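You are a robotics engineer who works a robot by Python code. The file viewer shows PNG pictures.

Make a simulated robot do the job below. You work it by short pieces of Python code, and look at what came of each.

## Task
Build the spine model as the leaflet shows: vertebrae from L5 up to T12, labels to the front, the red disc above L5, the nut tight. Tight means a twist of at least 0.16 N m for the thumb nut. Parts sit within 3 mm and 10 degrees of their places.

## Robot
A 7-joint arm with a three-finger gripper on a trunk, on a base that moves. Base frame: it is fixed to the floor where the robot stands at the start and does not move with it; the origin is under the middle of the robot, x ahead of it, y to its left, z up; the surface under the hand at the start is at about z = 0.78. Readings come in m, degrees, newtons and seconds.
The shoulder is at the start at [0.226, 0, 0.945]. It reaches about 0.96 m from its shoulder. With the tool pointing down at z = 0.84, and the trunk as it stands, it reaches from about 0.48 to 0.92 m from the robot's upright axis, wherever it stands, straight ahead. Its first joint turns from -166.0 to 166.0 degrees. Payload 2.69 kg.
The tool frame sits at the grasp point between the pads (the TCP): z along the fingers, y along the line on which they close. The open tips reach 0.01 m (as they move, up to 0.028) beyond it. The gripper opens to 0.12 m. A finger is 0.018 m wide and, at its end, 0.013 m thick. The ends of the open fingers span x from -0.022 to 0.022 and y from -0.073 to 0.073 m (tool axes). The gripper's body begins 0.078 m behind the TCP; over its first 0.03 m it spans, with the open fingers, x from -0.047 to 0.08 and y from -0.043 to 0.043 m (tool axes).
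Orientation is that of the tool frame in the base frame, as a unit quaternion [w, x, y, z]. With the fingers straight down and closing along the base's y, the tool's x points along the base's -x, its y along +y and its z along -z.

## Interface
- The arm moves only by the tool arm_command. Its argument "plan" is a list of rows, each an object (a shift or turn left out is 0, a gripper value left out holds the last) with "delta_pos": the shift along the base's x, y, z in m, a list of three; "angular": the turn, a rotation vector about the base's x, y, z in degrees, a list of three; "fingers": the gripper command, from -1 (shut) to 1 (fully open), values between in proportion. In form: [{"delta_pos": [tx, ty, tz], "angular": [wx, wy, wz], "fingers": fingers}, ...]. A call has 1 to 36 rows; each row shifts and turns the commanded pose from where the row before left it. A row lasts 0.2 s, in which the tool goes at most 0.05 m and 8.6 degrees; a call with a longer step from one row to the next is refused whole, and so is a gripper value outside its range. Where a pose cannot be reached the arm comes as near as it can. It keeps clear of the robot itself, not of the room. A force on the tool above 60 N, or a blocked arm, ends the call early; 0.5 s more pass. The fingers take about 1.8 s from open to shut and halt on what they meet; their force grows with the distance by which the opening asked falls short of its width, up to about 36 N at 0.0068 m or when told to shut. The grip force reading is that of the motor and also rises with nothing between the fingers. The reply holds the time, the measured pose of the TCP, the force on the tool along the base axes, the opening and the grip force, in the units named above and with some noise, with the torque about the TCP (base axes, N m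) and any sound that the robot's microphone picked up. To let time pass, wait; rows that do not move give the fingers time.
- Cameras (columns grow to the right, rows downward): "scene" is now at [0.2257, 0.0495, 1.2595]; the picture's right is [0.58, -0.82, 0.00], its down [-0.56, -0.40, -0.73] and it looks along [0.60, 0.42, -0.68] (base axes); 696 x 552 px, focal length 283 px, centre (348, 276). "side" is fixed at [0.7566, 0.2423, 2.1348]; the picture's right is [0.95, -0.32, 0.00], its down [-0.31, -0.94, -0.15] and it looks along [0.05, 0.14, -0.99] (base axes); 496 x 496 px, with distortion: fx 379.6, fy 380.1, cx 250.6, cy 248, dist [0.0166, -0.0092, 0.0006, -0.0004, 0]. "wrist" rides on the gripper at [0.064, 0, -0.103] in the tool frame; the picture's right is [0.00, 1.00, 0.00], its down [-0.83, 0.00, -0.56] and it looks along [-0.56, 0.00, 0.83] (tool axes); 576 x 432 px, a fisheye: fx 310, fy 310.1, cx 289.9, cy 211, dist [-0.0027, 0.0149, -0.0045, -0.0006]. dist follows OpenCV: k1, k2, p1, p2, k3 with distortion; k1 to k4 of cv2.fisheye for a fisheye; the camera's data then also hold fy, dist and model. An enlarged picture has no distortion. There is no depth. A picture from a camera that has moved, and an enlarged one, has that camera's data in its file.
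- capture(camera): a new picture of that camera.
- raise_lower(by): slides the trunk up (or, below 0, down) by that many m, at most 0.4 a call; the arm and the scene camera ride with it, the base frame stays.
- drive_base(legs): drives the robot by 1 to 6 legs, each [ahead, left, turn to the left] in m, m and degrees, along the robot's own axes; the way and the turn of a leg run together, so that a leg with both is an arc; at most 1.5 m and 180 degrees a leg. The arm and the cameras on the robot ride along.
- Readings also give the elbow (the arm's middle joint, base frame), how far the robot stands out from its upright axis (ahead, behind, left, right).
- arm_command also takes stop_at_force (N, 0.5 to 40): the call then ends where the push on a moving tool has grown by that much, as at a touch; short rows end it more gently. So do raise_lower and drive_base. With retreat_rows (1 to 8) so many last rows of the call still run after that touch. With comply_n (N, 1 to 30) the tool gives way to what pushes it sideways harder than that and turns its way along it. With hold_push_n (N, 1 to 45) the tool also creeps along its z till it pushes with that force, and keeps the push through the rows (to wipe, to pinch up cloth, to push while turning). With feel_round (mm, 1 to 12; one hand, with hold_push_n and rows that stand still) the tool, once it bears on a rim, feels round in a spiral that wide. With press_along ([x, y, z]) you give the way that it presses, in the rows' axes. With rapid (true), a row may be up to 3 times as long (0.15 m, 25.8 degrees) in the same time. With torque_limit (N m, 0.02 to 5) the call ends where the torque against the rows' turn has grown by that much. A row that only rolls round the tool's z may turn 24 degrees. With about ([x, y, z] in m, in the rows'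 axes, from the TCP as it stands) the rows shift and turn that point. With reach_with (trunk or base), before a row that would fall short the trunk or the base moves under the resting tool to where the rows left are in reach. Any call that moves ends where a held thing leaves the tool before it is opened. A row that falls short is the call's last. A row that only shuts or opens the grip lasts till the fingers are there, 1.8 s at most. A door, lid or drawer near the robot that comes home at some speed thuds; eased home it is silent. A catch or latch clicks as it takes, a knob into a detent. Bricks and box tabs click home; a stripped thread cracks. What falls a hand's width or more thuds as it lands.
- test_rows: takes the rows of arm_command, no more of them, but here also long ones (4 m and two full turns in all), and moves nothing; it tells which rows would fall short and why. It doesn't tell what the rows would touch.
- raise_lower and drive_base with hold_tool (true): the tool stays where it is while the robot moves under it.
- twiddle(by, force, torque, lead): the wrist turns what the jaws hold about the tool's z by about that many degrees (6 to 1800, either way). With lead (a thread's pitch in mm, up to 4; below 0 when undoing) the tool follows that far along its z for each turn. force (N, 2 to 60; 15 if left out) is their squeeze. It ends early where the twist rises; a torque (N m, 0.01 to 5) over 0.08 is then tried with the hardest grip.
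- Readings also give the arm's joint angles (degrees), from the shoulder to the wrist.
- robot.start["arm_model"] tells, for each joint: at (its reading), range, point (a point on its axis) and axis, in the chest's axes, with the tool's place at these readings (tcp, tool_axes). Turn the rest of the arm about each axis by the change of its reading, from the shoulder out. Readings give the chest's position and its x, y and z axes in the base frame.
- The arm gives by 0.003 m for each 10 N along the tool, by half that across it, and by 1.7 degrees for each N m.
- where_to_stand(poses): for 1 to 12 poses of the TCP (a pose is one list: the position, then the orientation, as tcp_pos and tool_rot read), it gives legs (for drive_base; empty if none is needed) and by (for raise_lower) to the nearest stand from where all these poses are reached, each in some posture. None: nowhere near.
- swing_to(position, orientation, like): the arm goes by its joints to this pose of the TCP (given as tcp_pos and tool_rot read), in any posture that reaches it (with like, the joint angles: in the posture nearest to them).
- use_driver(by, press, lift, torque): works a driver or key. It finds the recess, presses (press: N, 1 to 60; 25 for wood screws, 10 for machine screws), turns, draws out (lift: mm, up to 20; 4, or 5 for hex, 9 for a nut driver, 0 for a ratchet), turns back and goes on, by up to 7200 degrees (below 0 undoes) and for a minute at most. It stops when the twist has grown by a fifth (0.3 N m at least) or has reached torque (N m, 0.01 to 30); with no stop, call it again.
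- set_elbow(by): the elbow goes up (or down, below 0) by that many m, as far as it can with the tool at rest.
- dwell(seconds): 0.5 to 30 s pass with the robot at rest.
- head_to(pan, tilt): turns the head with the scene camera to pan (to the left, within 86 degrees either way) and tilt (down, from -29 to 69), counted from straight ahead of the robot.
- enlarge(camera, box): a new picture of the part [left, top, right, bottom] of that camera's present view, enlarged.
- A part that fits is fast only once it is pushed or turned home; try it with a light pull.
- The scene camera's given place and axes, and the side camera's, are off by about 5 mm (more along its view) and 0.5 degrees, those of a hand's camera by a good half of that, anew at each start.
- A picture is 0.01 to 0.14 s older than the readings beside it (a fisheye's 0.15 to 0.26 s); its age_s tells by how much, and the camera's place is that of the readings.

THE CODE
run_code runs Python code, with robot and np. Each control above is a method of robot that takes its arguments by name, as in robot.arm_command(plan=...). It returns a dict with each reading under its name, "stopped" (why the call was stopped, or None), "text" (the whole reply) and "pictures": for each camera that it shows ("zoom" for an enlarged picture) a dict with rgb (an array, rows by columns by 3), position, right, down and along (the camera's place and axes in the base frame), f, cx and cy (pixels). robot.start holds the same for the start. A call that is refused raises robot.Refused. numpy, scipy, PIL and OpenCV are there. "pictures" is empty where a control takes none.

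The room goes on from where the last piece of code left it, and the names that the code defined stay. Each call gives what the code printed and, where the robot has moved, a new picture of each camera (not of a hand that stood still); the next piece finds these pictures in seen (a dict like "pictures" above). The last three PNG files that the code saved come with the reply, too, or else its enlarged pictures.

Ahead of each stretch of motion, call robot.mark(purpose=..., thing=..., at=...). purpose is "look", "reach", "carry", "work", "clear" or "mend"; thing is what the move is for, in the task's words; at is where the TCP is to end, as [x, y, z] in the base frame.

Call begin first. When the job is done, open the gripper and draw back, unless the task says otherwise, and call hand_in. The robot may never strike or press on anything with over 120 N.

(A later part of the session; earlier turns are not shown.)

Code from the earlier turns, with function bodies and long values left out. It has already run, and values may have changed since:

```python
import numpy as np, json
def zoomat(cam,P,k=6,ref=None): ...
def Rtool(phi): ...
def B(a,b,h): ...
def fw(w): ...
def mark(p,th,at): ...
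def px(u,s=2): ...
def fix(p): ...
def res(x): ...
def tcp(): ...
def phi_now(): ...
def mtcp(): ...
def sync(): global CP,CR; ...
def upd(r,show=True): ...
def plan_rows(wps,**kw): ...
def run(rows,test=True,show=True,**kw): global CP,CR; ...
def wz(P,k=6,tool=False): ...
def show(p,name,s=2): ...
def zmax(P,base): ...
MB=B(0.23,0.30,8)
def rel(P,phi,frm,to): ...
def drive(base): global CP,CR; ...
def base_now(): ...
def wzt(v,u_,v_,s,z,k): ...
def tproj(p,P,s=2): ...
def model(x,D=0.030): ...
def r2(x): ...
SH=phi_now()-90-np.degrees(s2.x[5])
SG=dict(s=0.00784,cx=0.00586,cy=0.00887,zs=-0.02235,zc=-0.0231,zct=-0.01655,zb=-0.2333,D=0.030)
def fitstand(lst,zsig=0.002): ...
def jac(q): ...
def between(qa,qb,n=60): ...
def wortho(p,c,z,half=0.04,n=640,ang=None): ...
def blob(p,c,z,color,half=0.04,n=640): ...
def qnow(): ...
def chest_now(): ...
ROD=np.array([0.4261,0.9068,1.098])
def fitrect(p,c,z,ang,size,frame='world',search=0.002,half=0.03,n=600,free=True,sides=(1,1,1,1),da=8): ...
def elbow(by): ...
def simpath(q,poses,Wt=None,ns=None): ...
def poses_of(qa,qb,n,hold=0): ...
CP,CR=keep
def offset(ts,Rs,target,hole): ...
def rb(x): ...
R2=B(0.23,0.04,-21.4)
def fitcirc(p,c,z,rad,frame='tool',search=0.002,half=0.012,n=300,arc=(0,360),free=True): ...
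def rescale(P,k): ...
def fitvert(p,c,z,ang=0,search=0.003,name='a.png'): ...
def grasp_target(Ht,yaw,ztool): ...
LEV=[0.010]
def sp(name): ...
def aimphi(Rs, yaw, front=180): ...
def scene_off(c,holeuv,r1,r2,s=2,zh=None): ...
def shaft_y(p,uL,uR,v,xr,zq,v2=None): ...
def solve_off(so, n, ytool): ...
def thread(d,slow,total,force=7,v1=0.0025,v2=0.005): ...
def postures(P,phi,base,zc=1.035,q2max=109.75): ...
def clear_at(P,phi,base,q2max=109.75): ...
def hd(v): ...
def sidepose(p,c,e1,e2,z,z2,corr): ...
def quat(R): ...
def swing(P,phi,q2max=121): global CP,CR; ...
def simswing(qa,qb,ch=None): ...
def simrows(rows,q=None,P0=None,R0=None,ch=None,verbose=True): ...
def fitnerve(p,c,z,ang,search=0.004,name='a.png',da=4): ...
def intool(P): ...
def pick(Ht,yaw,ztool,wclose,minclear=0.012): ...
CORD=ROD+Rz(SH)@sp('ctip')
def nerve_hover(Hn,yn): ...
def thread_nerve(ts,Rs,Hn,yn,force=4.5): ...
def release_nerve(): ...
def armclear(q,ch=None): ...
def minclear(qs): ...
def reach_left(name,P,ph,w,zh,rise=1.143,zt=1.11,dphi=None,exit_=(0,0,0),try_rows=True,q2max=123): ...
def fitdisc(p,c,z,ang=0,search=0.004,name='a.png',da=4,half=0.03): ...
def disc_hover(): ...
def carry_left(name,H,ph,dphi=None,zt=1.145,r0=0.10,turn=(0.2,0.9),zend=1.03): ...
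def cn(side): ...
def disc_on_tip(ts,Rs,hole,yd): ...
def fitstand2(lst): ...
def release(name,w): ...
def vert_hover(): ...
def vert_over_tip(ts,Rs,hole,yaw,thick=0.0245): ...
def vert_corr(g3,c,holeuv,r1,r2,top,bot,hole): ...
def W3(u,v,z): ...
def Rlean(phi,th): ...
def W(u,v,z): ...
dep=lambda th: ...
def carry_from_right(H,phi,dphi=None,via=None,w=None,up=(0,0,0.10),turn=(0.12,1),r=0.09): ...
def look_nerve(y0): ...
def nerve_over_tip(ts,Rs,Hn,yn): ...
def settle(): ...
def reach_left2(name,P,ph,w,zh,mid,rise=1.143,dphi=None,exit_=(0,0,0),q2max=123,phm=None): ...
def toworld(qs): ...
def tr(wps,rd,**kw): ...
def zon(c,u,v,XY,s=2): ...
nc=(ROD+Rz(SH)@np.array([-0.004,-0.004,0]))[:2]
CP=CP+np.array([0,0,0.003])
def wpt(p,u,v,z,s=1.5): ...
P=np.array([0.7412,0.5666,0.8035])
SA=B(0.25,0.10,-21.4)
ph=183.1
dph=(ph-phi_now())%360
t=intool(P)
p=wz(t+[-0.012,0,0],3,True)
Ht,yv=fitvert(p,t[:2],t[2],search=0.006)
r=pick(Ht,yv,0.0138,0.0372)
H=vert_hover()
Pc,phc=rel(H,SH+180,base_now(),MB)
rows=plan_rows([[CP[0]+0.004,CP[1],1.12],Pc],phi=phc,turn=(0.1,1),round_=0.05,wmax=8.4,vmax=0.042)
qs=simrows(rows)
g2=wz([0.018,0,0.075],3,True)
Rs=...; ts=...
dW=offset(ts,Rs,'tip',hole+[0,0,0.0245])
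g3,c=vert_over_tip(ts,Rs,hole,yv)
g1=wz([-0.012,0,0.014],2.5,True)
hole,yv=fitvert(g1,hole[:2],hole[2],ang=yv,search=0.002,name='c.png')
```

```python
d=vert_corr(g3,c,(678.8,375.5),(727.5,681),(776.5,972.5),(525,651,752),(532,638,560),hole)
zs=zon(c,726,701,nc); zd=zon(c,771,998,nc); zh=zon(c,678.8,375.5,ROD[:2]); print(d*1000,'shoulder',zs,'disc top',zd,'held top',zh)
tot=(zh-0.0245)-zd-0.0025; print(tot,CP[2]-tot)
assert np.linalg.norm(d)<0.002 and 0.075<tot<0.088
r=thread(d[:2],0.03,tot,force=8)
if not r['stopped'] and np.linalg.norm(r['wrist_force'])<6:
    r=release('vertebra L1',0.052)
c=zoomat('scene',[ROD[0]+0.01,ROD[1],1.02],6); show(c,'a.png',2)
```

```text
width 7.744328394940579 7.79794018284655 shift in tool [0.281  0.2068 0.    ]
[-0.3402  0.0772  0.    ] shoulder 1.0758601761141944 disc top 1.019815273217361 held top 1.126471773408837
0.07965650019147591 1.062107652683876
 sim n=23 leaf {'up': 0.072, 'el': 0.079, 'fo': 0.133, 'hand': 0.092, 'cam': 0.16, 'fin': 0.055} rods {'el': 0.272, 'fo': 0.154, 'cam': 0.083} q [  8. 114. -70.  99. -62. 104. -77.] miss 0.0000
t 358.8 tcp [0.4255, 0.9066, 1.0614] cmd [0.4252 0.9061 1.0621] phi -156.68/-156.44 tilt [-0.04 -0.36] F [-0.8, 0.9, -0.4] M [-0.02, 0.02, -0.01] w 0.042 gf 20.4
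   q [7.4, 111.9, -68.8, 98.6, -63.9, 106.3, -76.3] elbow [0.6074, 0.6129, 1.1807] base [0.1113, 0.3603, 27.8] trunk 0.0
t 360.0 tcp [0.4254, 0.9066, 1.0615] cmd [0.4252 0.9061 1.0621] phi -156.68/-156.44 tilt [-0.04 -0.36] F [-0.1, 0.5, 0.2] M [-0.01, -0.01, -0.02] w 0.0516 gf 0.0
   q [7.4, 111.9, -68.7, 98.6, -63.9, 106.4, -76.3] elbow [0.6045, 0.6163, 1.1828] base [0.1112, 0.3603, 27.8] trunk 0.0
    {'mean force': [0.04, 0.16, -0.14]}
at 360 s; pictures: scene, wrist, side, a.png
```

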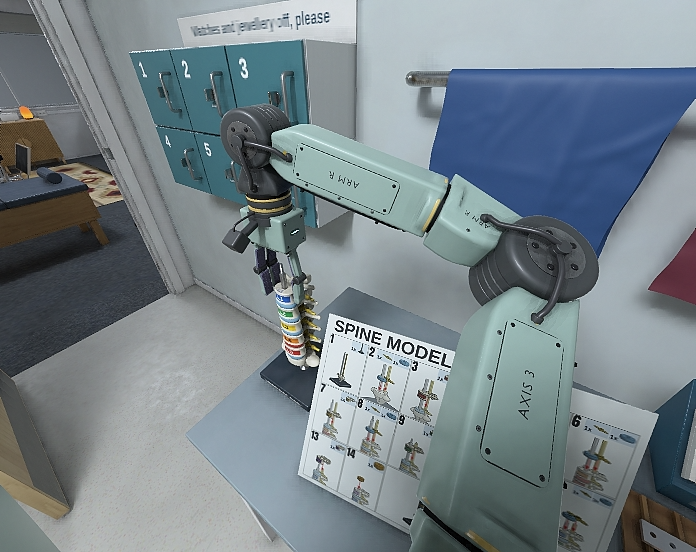

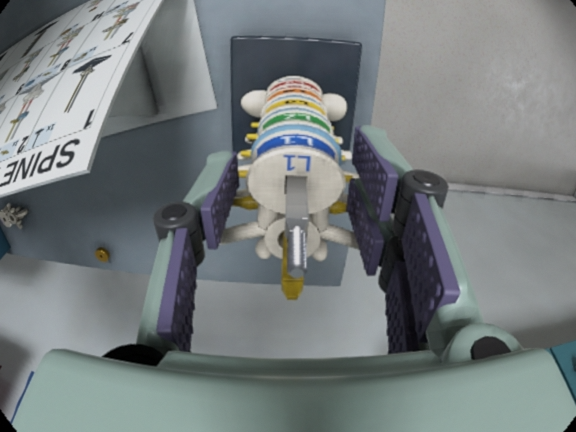

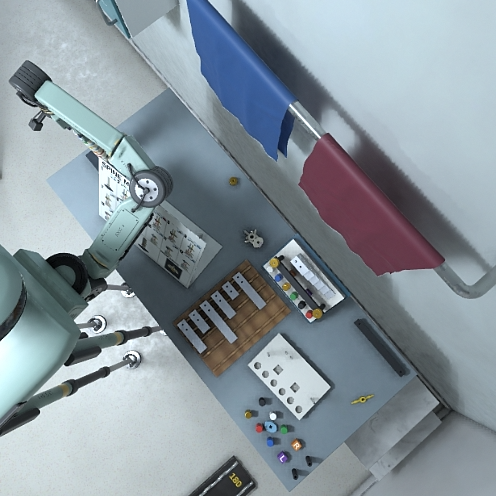

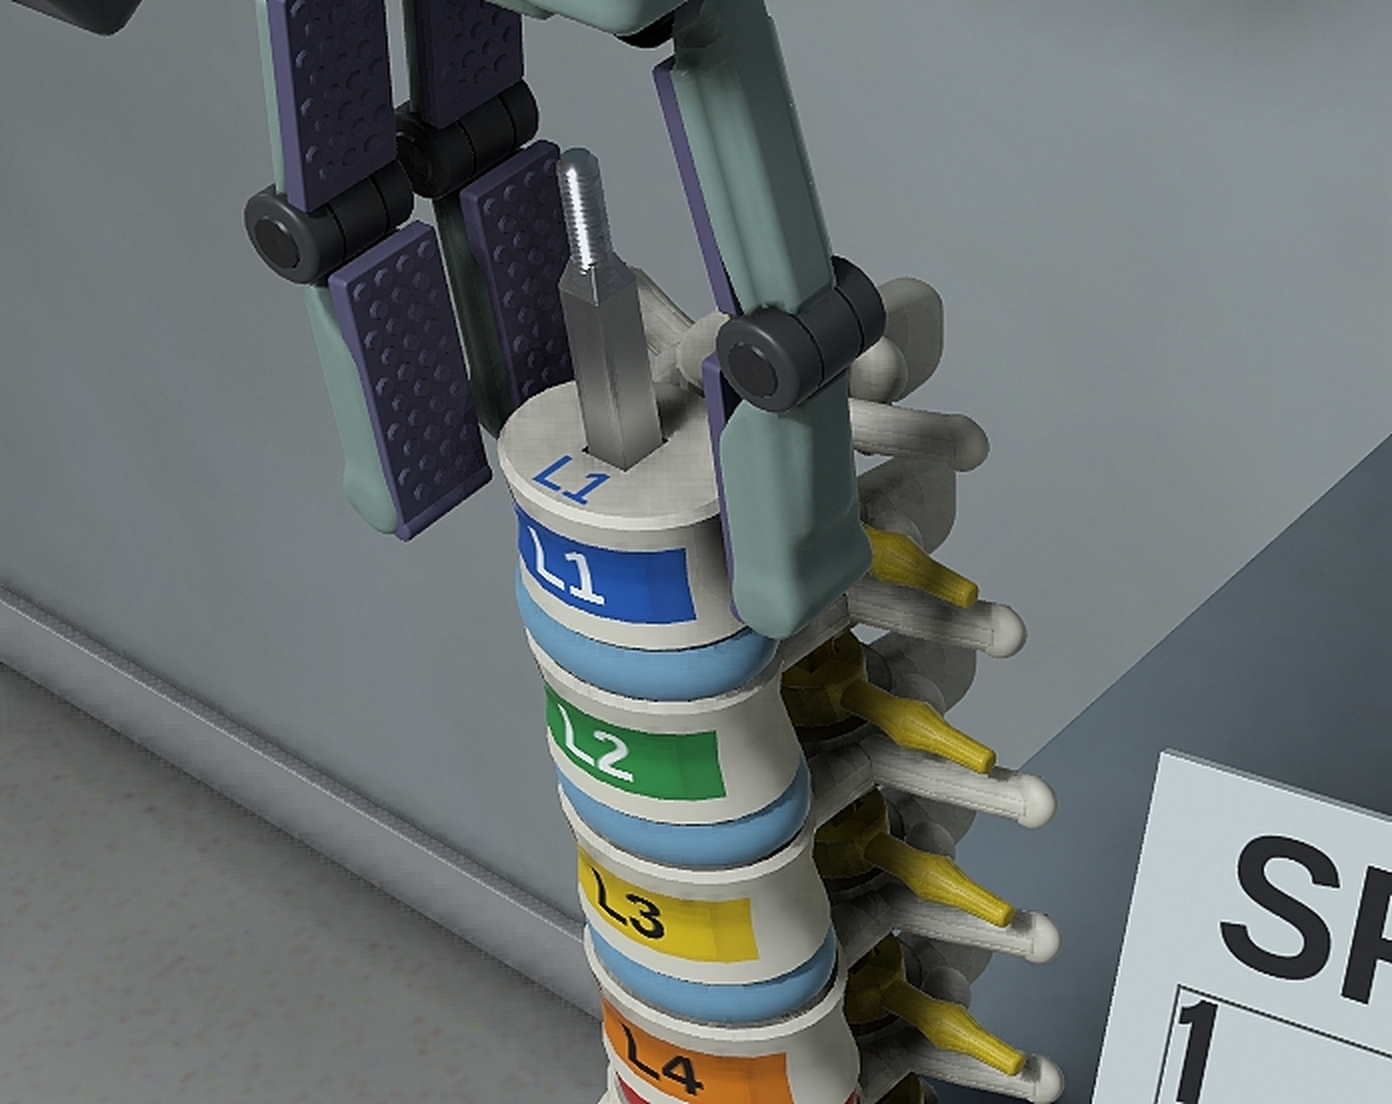

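```python
print('L1 top',zon(c,626,470,nc),'shoulder',zon(c,597,303,nc))
LEV[0]=zon(c,626,470,nc)-0.001-(ROD[2]+SG['zb'])
P=np.array([1.0090,-0.1695,0.789])
mark('clear','vertebra L1',[CP[0],CP[1],1.142])
run(plan_rows([[CP[0],CP[1],1.142]],vmax=0.035))
mark('reach','nerve',[P[0],P[1],0.81])
drive(R2)
dph=-((phi_now()-0.3)%360)
rows=plan_rows([[0.88,0.20,1.12],[P[0],P[1],0.94],[P[0],P[1],0.858]],dphi=dph,turn=(0,0.92),w=0.036,wwin=(0.1,1),round_=[0.2,0.07],wmax=8.55,vmax=0.047)+[{},{}]
qs=simrows(rows); print(len(rows),minclear(qs)); assert minclear(qs)>0.02
run(rows)
t=intool(P); print(t)
p=wz(t,2.5,True); show(p,'b.png')
Ht,yn,sc=fitnerve(p,t[:2],t[2],0,search=0.007)
```

```text
L1 top 1.0450625048931208 shoulder 1.0757963593460116
t 361.2 tcp [0.4264, 0.9053, 1.1425] cmd [0.4252 0.9061 1.142 ] phi -156.68/-156.44 tilt [-0.04 -0.36] F [0.0, -0.4, 0.4] M [0.0, 0.04, -0.01] w 0.0516 gf 0.1
   q [4.6, 118.2, -64.6, 87.7, -59.9, 113.6, -79.4] elbow [0.5837, 0.6185, 1.2202] base [0.1113, 0.3603, 27.8] trunk 0.0
t 364.1 tcp [0.7369, 0.4459, 1.1426] cmd [0.7369 0.4459 1.1426] phi 175.53/175.53 tilt [-0.12 -0.22] F [0.6, -0.8, 0.3] M [0.01, -0.01, 0.01] w 0.0516 gf 0.0
   q [4.6, 118.1, -64.7, 87.8, -60.0, 113.6, -79.4] elbow [0.7393, 0.1241, 1.2206] base [0.2039, 0.116, -0.1] trunk 0.0
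 sim n=29 leaf {'up': 0.316, 'el': 0.31, 'fo': 0.278, 'hand': 0.133, 'cam': 0.191, 'fin': 0.04} rods {'el': 0.792, 'fo': 0.576, 'cam': 0.514} q [ 58. 100. -97.  64. -78.  88.   5.] miss 0.0000
29 0.040060487147724824
t 370.7 tcp [1.0095, -0.1679, 0.8586] cmd [ 1.009  -0.1695  0.858 ] phi 0.46/0.30 tilt [-0.    0.46] F [-0.7, 0.0, 0.1] M [0.01, -0.01, -0.01] w 0.0363 gf 0.1
   q [58.3, 98.0, -93.3, 63.9, -80.9, 90.6, 5.1] elbow [0.6478, -0.1689, 1.0856] base [0.2039, 0.1157, -0.1] trunk 0.0
    {'mean force': [-0.11, -0.02, -0.16]}
[0.    0.    0.069]
nerve hole [-1.3     0.8441 69.    ] yaw -0.00 scale 0.9706
at 371 s; pictures: scene, wrist, side, b.png, a.png
```

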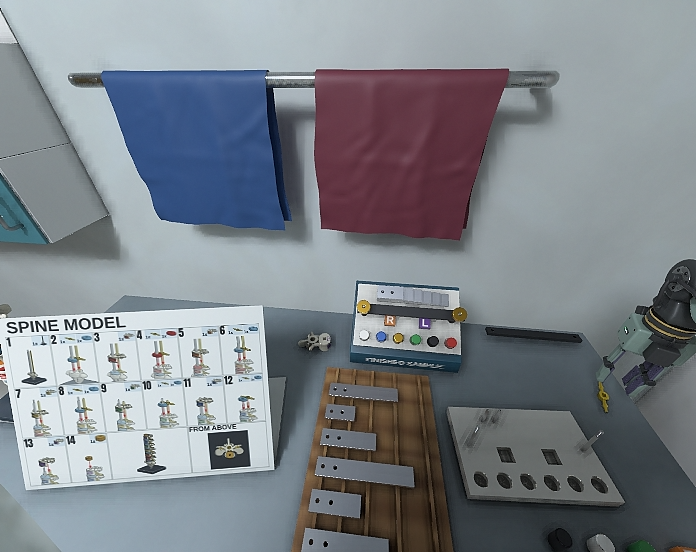

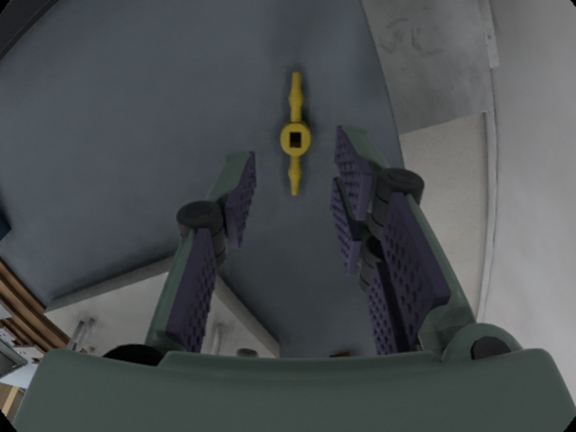

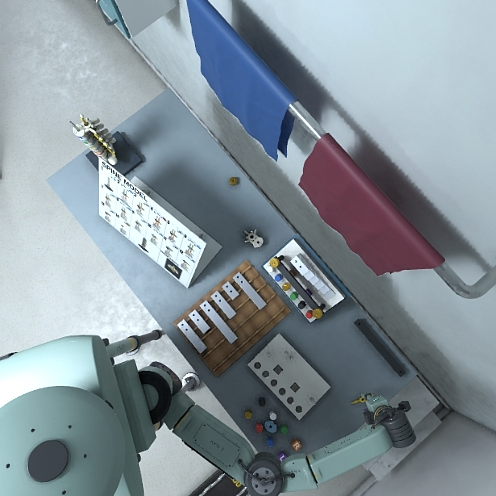

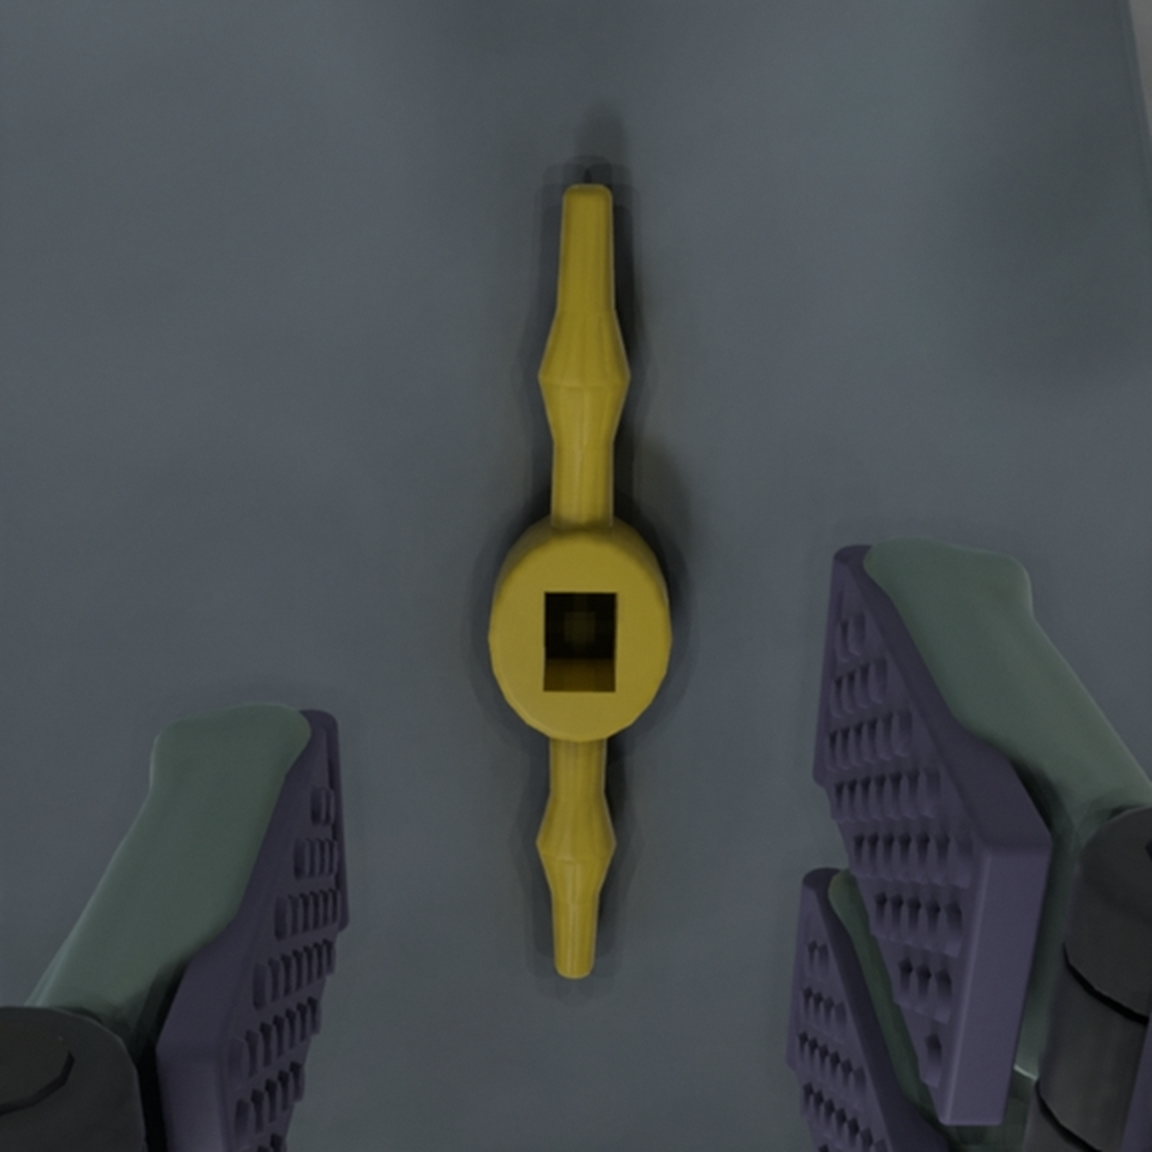

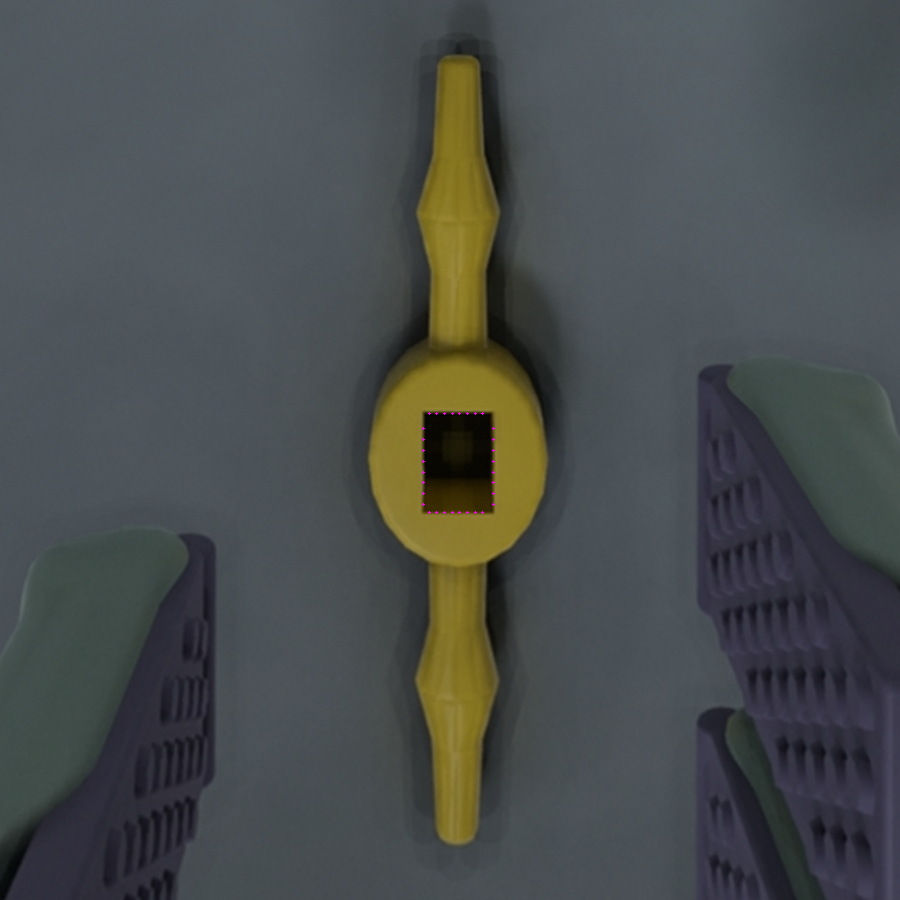

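```python
r=pick(Ht,0.15,0.0205,0.0135)
assert not r['stopped'] and 0.015<r['width']<0.019
Hn=np.array([0.0,0.0001,0.0205]); H,ph=nerve_hover(Hn,1.0); H[2]=1.141
mark('carry','nerve',[CORD[0],CORD[1],1.092])
carry_from_right(H,ph,via=[0.87,0.18,1.125],up=(0,0,0.11),r=0.12)
settle()
b2,Hn,yn,sc=look_nerve(2.0)
```

```text
sim n=9 leaf {'up': 0.324, 'el': 0.552, 'fo': 0.6, 'hand': 0.644, 'cam': 0.714, 'fin': 0.65} rods {'el': 1.043, 'fo': 1.092, 'cam': 1.229} q [ 59.  95. -96.  65. -83.  87.   6.] miss 0.0000
t 373.0 tcp [1.0079, -0.1706, 0.8106] cmd [ 1.0087 -0.1703  0.8095] phi 0.00/0.15 tilt [-0.11  0.46] F [-0.5, 0.6, -0.2] M [0.0, -0.02, 0.03] w 0.0173 gf 13.7
   q [58.8, 94.5, -95.6, 64.9, -83.1, 87.0, 5.9] elbow [0.6469, -0.1717, 1.0629] base [0.2039, 0.1157, -0.1] trunk 0.0
    {'mean force': [0.03, -0.17, -0.05]}
 sim n=24 leaf {'up': 0.324, 'el': 0.341, 'fo': 0.296, 'hand': 0.149, 'cam': 0.216, 'fin': 0.069} rods {'el': 0.819, 'fo': 0.61, 'cam': 0.536} q [ 10. 122. -70.  85. -57. 110.   4.] miss 0.0000
t 378.2 tcp [0.7781, 0.4276, 1.1418] cmd [0.7781 0.4267 1.141 ] phi 82.78/82.76 tilt [-0.39  0.27] F [-0.4, 0.0, -1.2] M [0.0, 0.03, 0.02] w 0.0173 gf 14.2
   q [9.5, 121.0, -69.2, 84.8, -58.4, 110.3, 4.5] elbow [0.7317, 0.0959, 1.2326] base [0.2039, 0.1157, -0.1] trunk 0.0
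t 381.1 tcp [0.4451, 0.93, 1.1403] cmd [0.4451 0.93   1.1403] phi 112.75/112.75 tilt [-0.41 -0.  ] F [0.7, -0.5, -0.1] M [0.04, 0.01, 0.01] w 0.0173 gf 13.5
   q [9.6, 121.0, -69.1, 84.9, -58.4, 110.3, 4.5] elbow [0.5698, 0.6219, 1.2348] base [0.104, 0.3736, 30.2] trunk -0.001
nerve hole [ 0.4841 -0.011  20.5   ] yaw 0.92 scale 0.9955
at 382 s; pictures: scene, wrist, side, b.png, a.png
```

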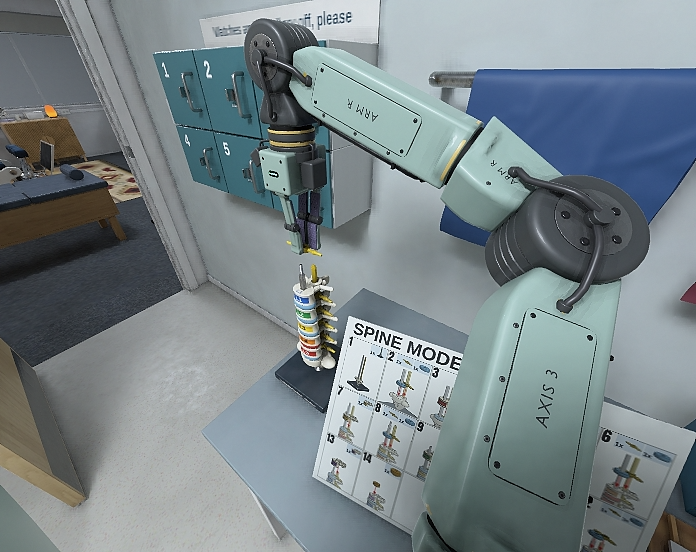

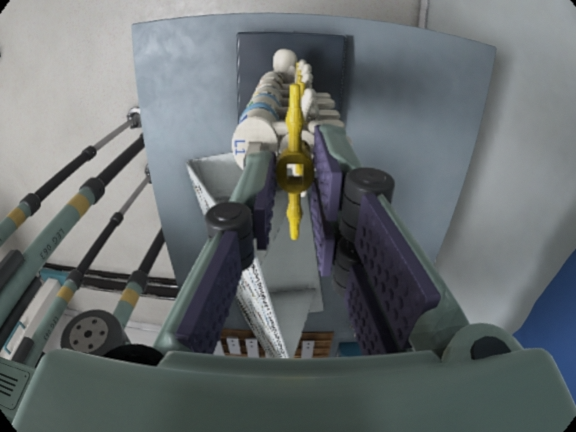

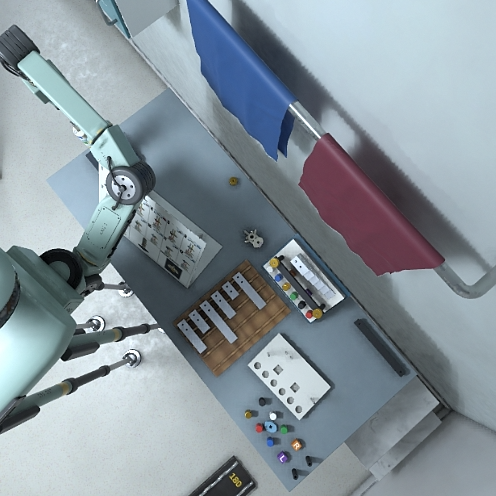

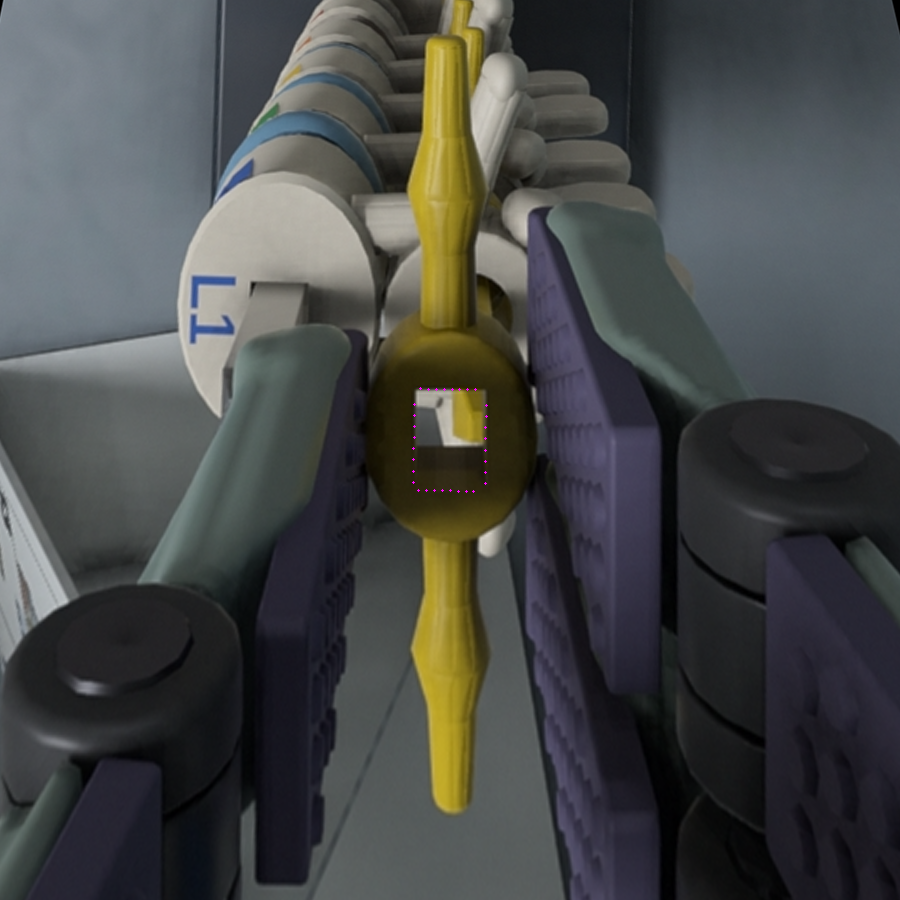

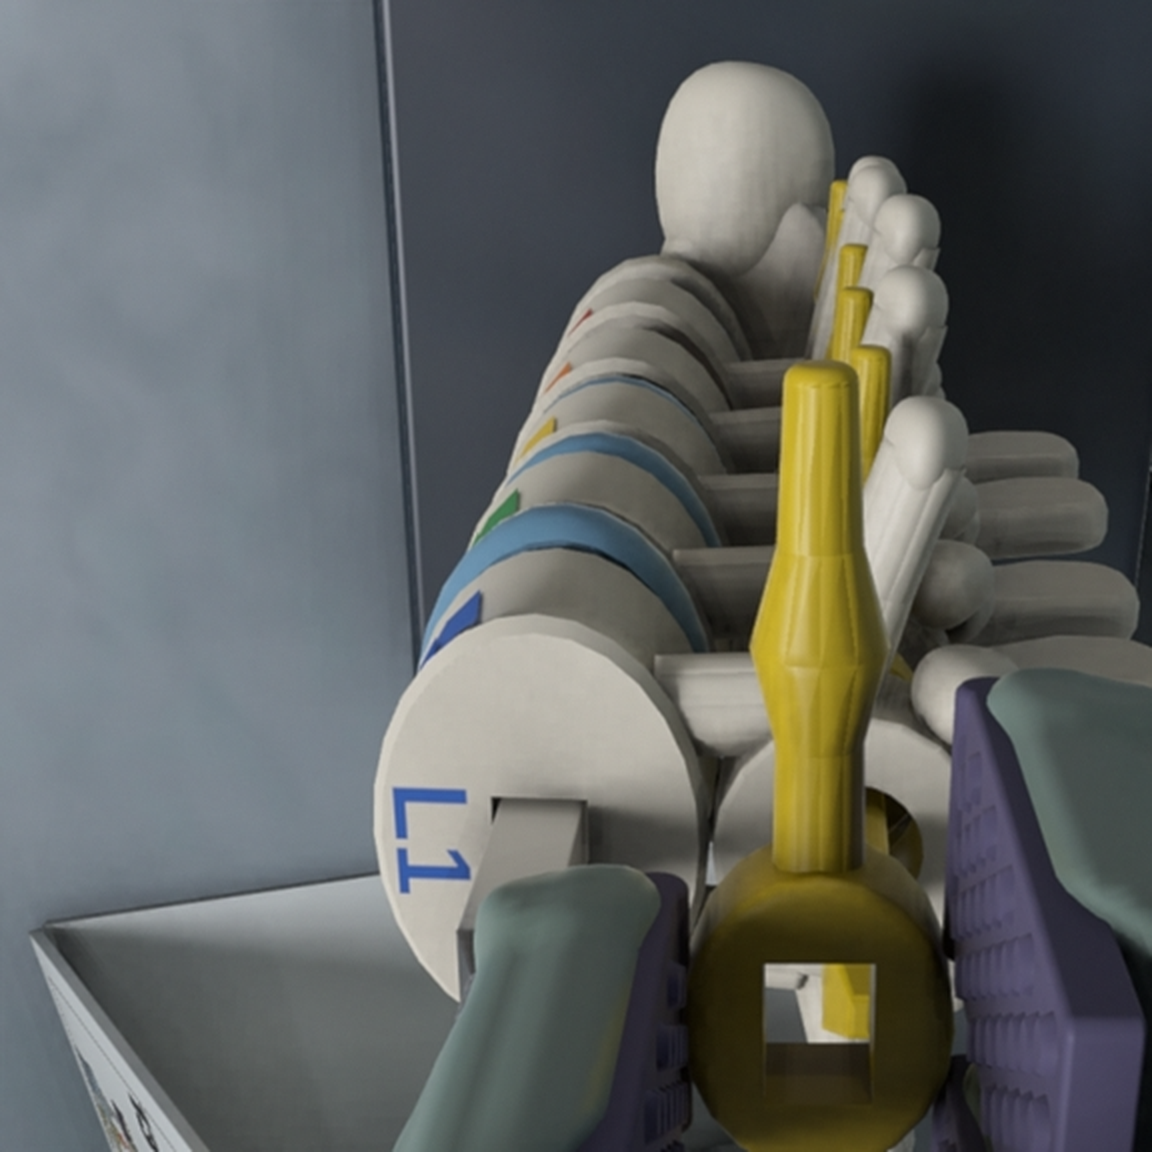

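```python
yn=-0.4; Hn=rescale(np.array([0.0005,0.00003,0.0205]),1.008); print(Hn*1000)
ts,Rs=fitstand([(b2,'rsFL',457,930),(b2,'csFR',824,1029),(b2,'ctipR',865,1038),(b2,'rtFL',498,800),(b2,'rtBL',580,801)],zsig=0.0015)
dW=offset(ts,Rs,'ctip',Hn); ph=aimphi(Rs,yn,90); P0=CP+dW; P0=P0+CR@Hn-Rtool(ph)@Hn; print(dW*1000,ph,P0)
assert np.linalg.norm(P0[:2]-CORD[:2])<0.005
rows=plan_rows([P0+[0,0,0.031],P0+[0,0,0.0108]],phi=ph,vmax=0.007,round_=0.008,wmax=2.5,turn=(0,0.6))
run(rows,test=False,stop_at_force=4)
b3=wz([0.0,-0.012,0.028],3.5,True); show(b3,'a.png')
```

```text
[-0.0013  0.0481 21.4856]
stand in tool [-15.5867 -25.7103  41.0573] expected [-14.0492 -26.4926  42.3   ] rot deg [ 0.3877 -0.6917 -0.0182] res 0.76 sd [0.3683 0.1323 0.6232]
[ 10.7454 -13.1575 -36.7366] 110.57524042015032 [0.4558 0.9168 1.1036]
t 384.1 tcp [0.453, 0.9161, 1.1159] cmd [0.4558 0.9168 1.1144] phi 110.46/110.58 tilt [-0.31  0.36] F [-0.5, -0.2, 0.4] M [0.0, 0.01, -0.01] w 0.0173 gf 14.0
   q [13.8, 119.1, -68.9, 90.8, -58.8, 107.7, 7.2] elbow [0.5855, 0.6044, 1.2243] base [0.1038, 0.3739, 30.2] trunk -0.001
at 384 s; pictures: scene, wrist, side, a.png
```

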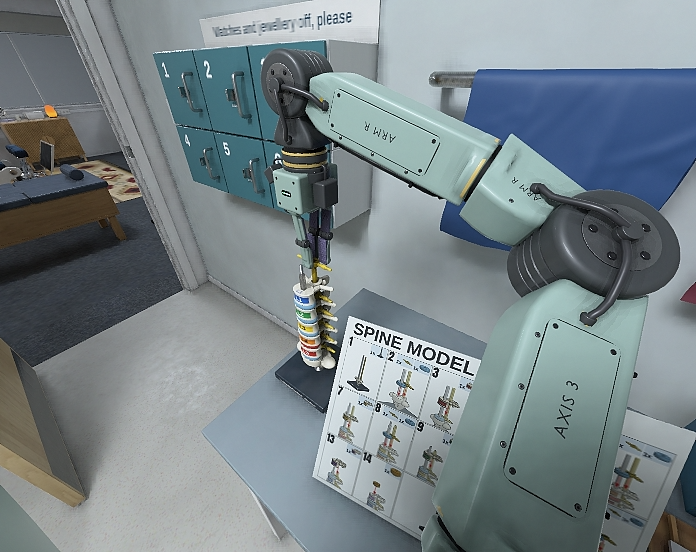

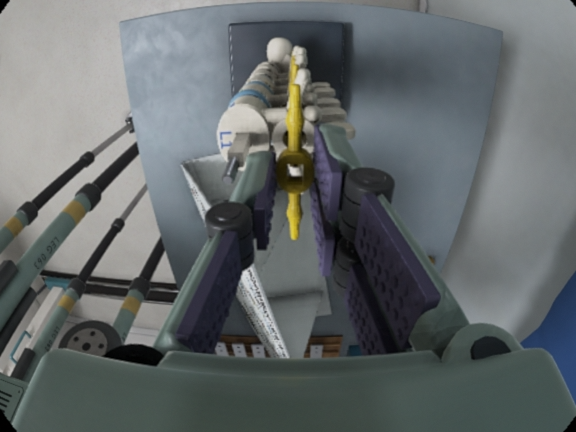

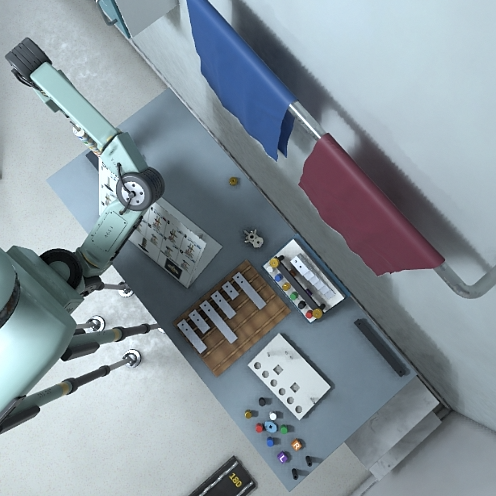

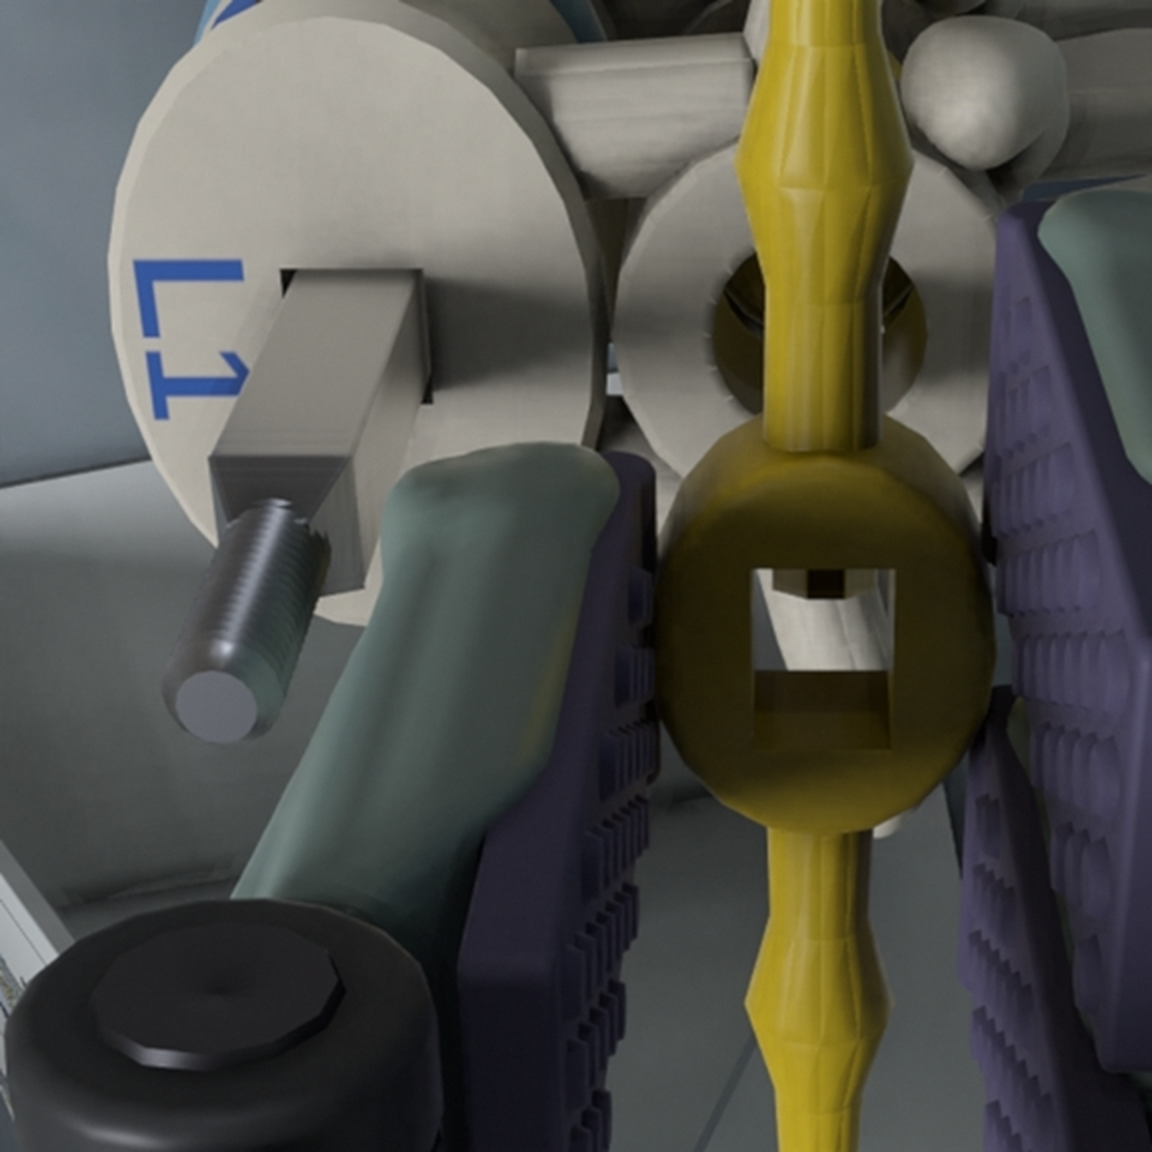

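```python
ts,Rs=fitstand([(b3,'rsFL',209,457),(b3,'rsBL',351,457),(b3,'rsBR',364,588),(b3,'tip',215,706),(b3,'ctipR',826,598),(b3,'rtFL',297,271),(b3,'rtBL',415,271)],zsig=0.0015)
d=offset(ts,Rs,'ctip',Hn); print(d*1000, CR.T@d*1000, aimphi(Rs,yn,90))
assert np.linalg.norm(d[:2])<0.003
r=thread(d[:2],0.024,0.024,force=6,v1=0.0022)
b4=wz([0.0,-0.012,0.028],3,True); show(b4,'a.png')
```

```text
stand in tool [ -0.9018 -30.0639  17.8355] expected [  1.0499 -31.3773  16.3634] rot deg [-0.2773 -0.5519 -0.3997] res 0.73 sd [0.2016 0.0839 0.3734]
[  0.5266  -0.36   -13.0164] [-0.5221  0.3665 13.0164] 110.96022815801359
 sim n=12 leaf {'up': 0.086, 'el': 0.093, 'fo': 0.145, 'hand': 0.117, 'cam': 0.22, 'fin': 0.063} rods {'el': 0.29, 'fo': 0.181, 'cam': 0.105} q [ 14. 116. -69.  94. -61. 106.   9.] miss 0.0000
t 387.3 tcp [0.4542, 0.9168, 1.093] cmd [0.4564 0.9165 1.093 ] phi 110.61/110.58 tilt [-0.82  0.43] F [-5.2, 3.4, -0.7] M [0.05, 0.09, -0.02] w 0.0173 gf 14.1
   q [14.9, 117.1, -69.7, 93.9, -59.8, 105.2, 7.9] elbow [0.5925, 0.5969, 1.2131] base [0.1038, 0.3739, 30.2] trunk -0.001
   STOP stopped in row 12: the force on the tool changed by as much as was asked; the commanded pose now lies on the row's line, as far along as the tool got
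at 387 s; pictures: scene, wrist, side, a.png
```

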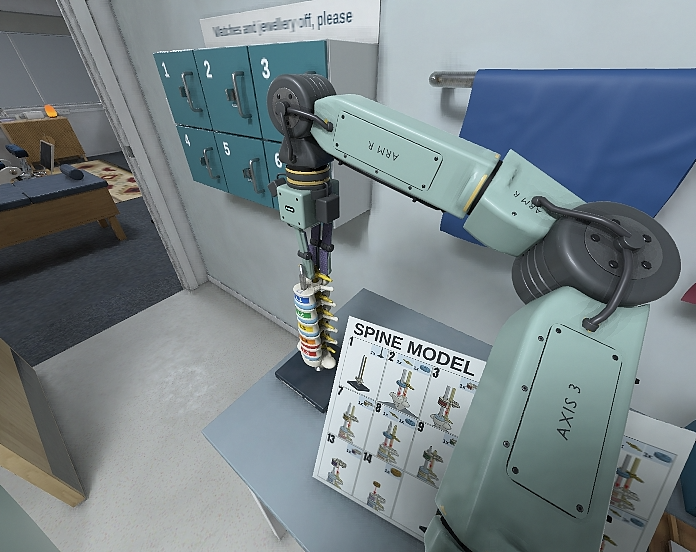

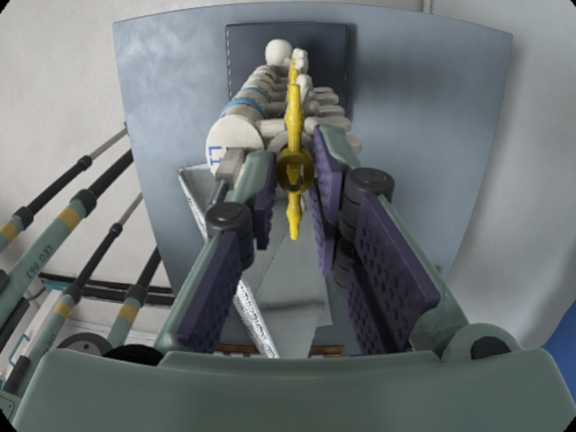

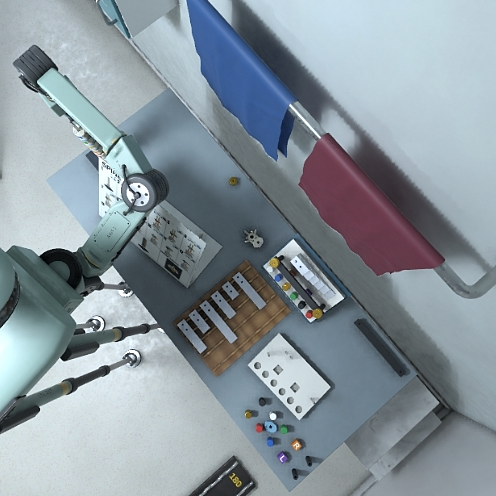

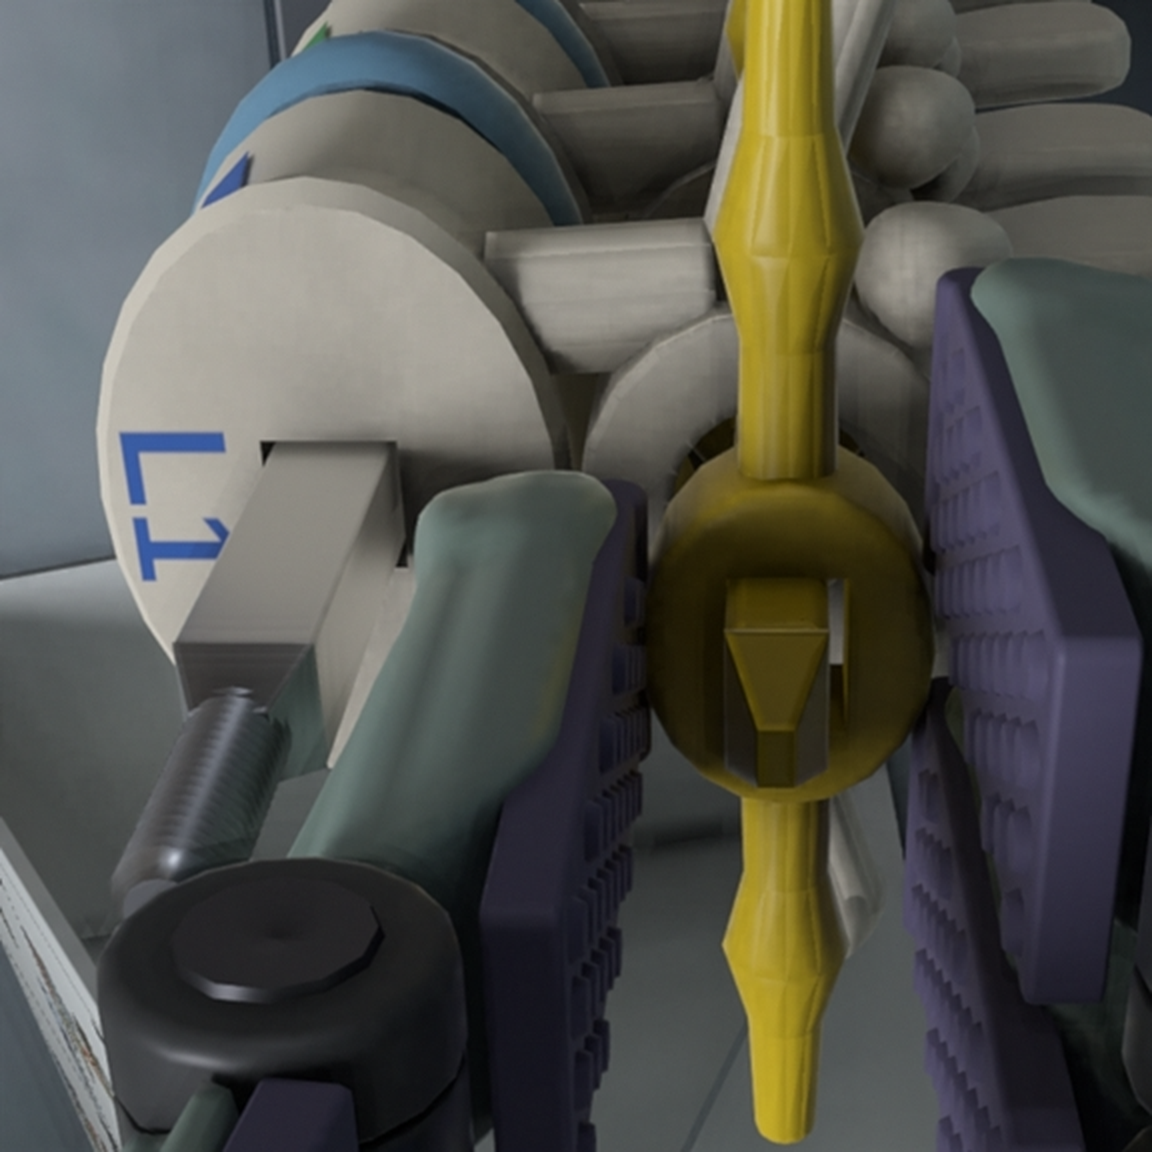

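```python
mark('clear','nerve',CP+[0,0,0.05])
r=run([{'delta_pos':[-0.0011,0.0008,0],'fingers':fw(0.021)},{},{}],test=False)
c=zoomat('scene',[ROD[0]+0.01,ROD[1],1.03],6); show(c,'a.png',2)
```

```text
t 388.5 tcp [0.4541, 0.917, 1.0942] cmd [0.4553 0.9173 1.093 ] phi 110.68/110.58 tilt [-0.35  0.1 ] F [-1.3, 0.1, 0.8] M [0.0, 0.0, 0.0] w 0.0207 gf 0.0
   q [14.6, 117.4, -69.9, 93.7, -59.9, 105.6, 7.9] elbow [0.591, 0.6003, 1.2142] base [0.1038, 0.3739, 30.2] trunk -0.001
    {'mean force': [0.26, -0.04, -0.16]}
at 389 s; pictures: scene, wrist, side, a.png
```

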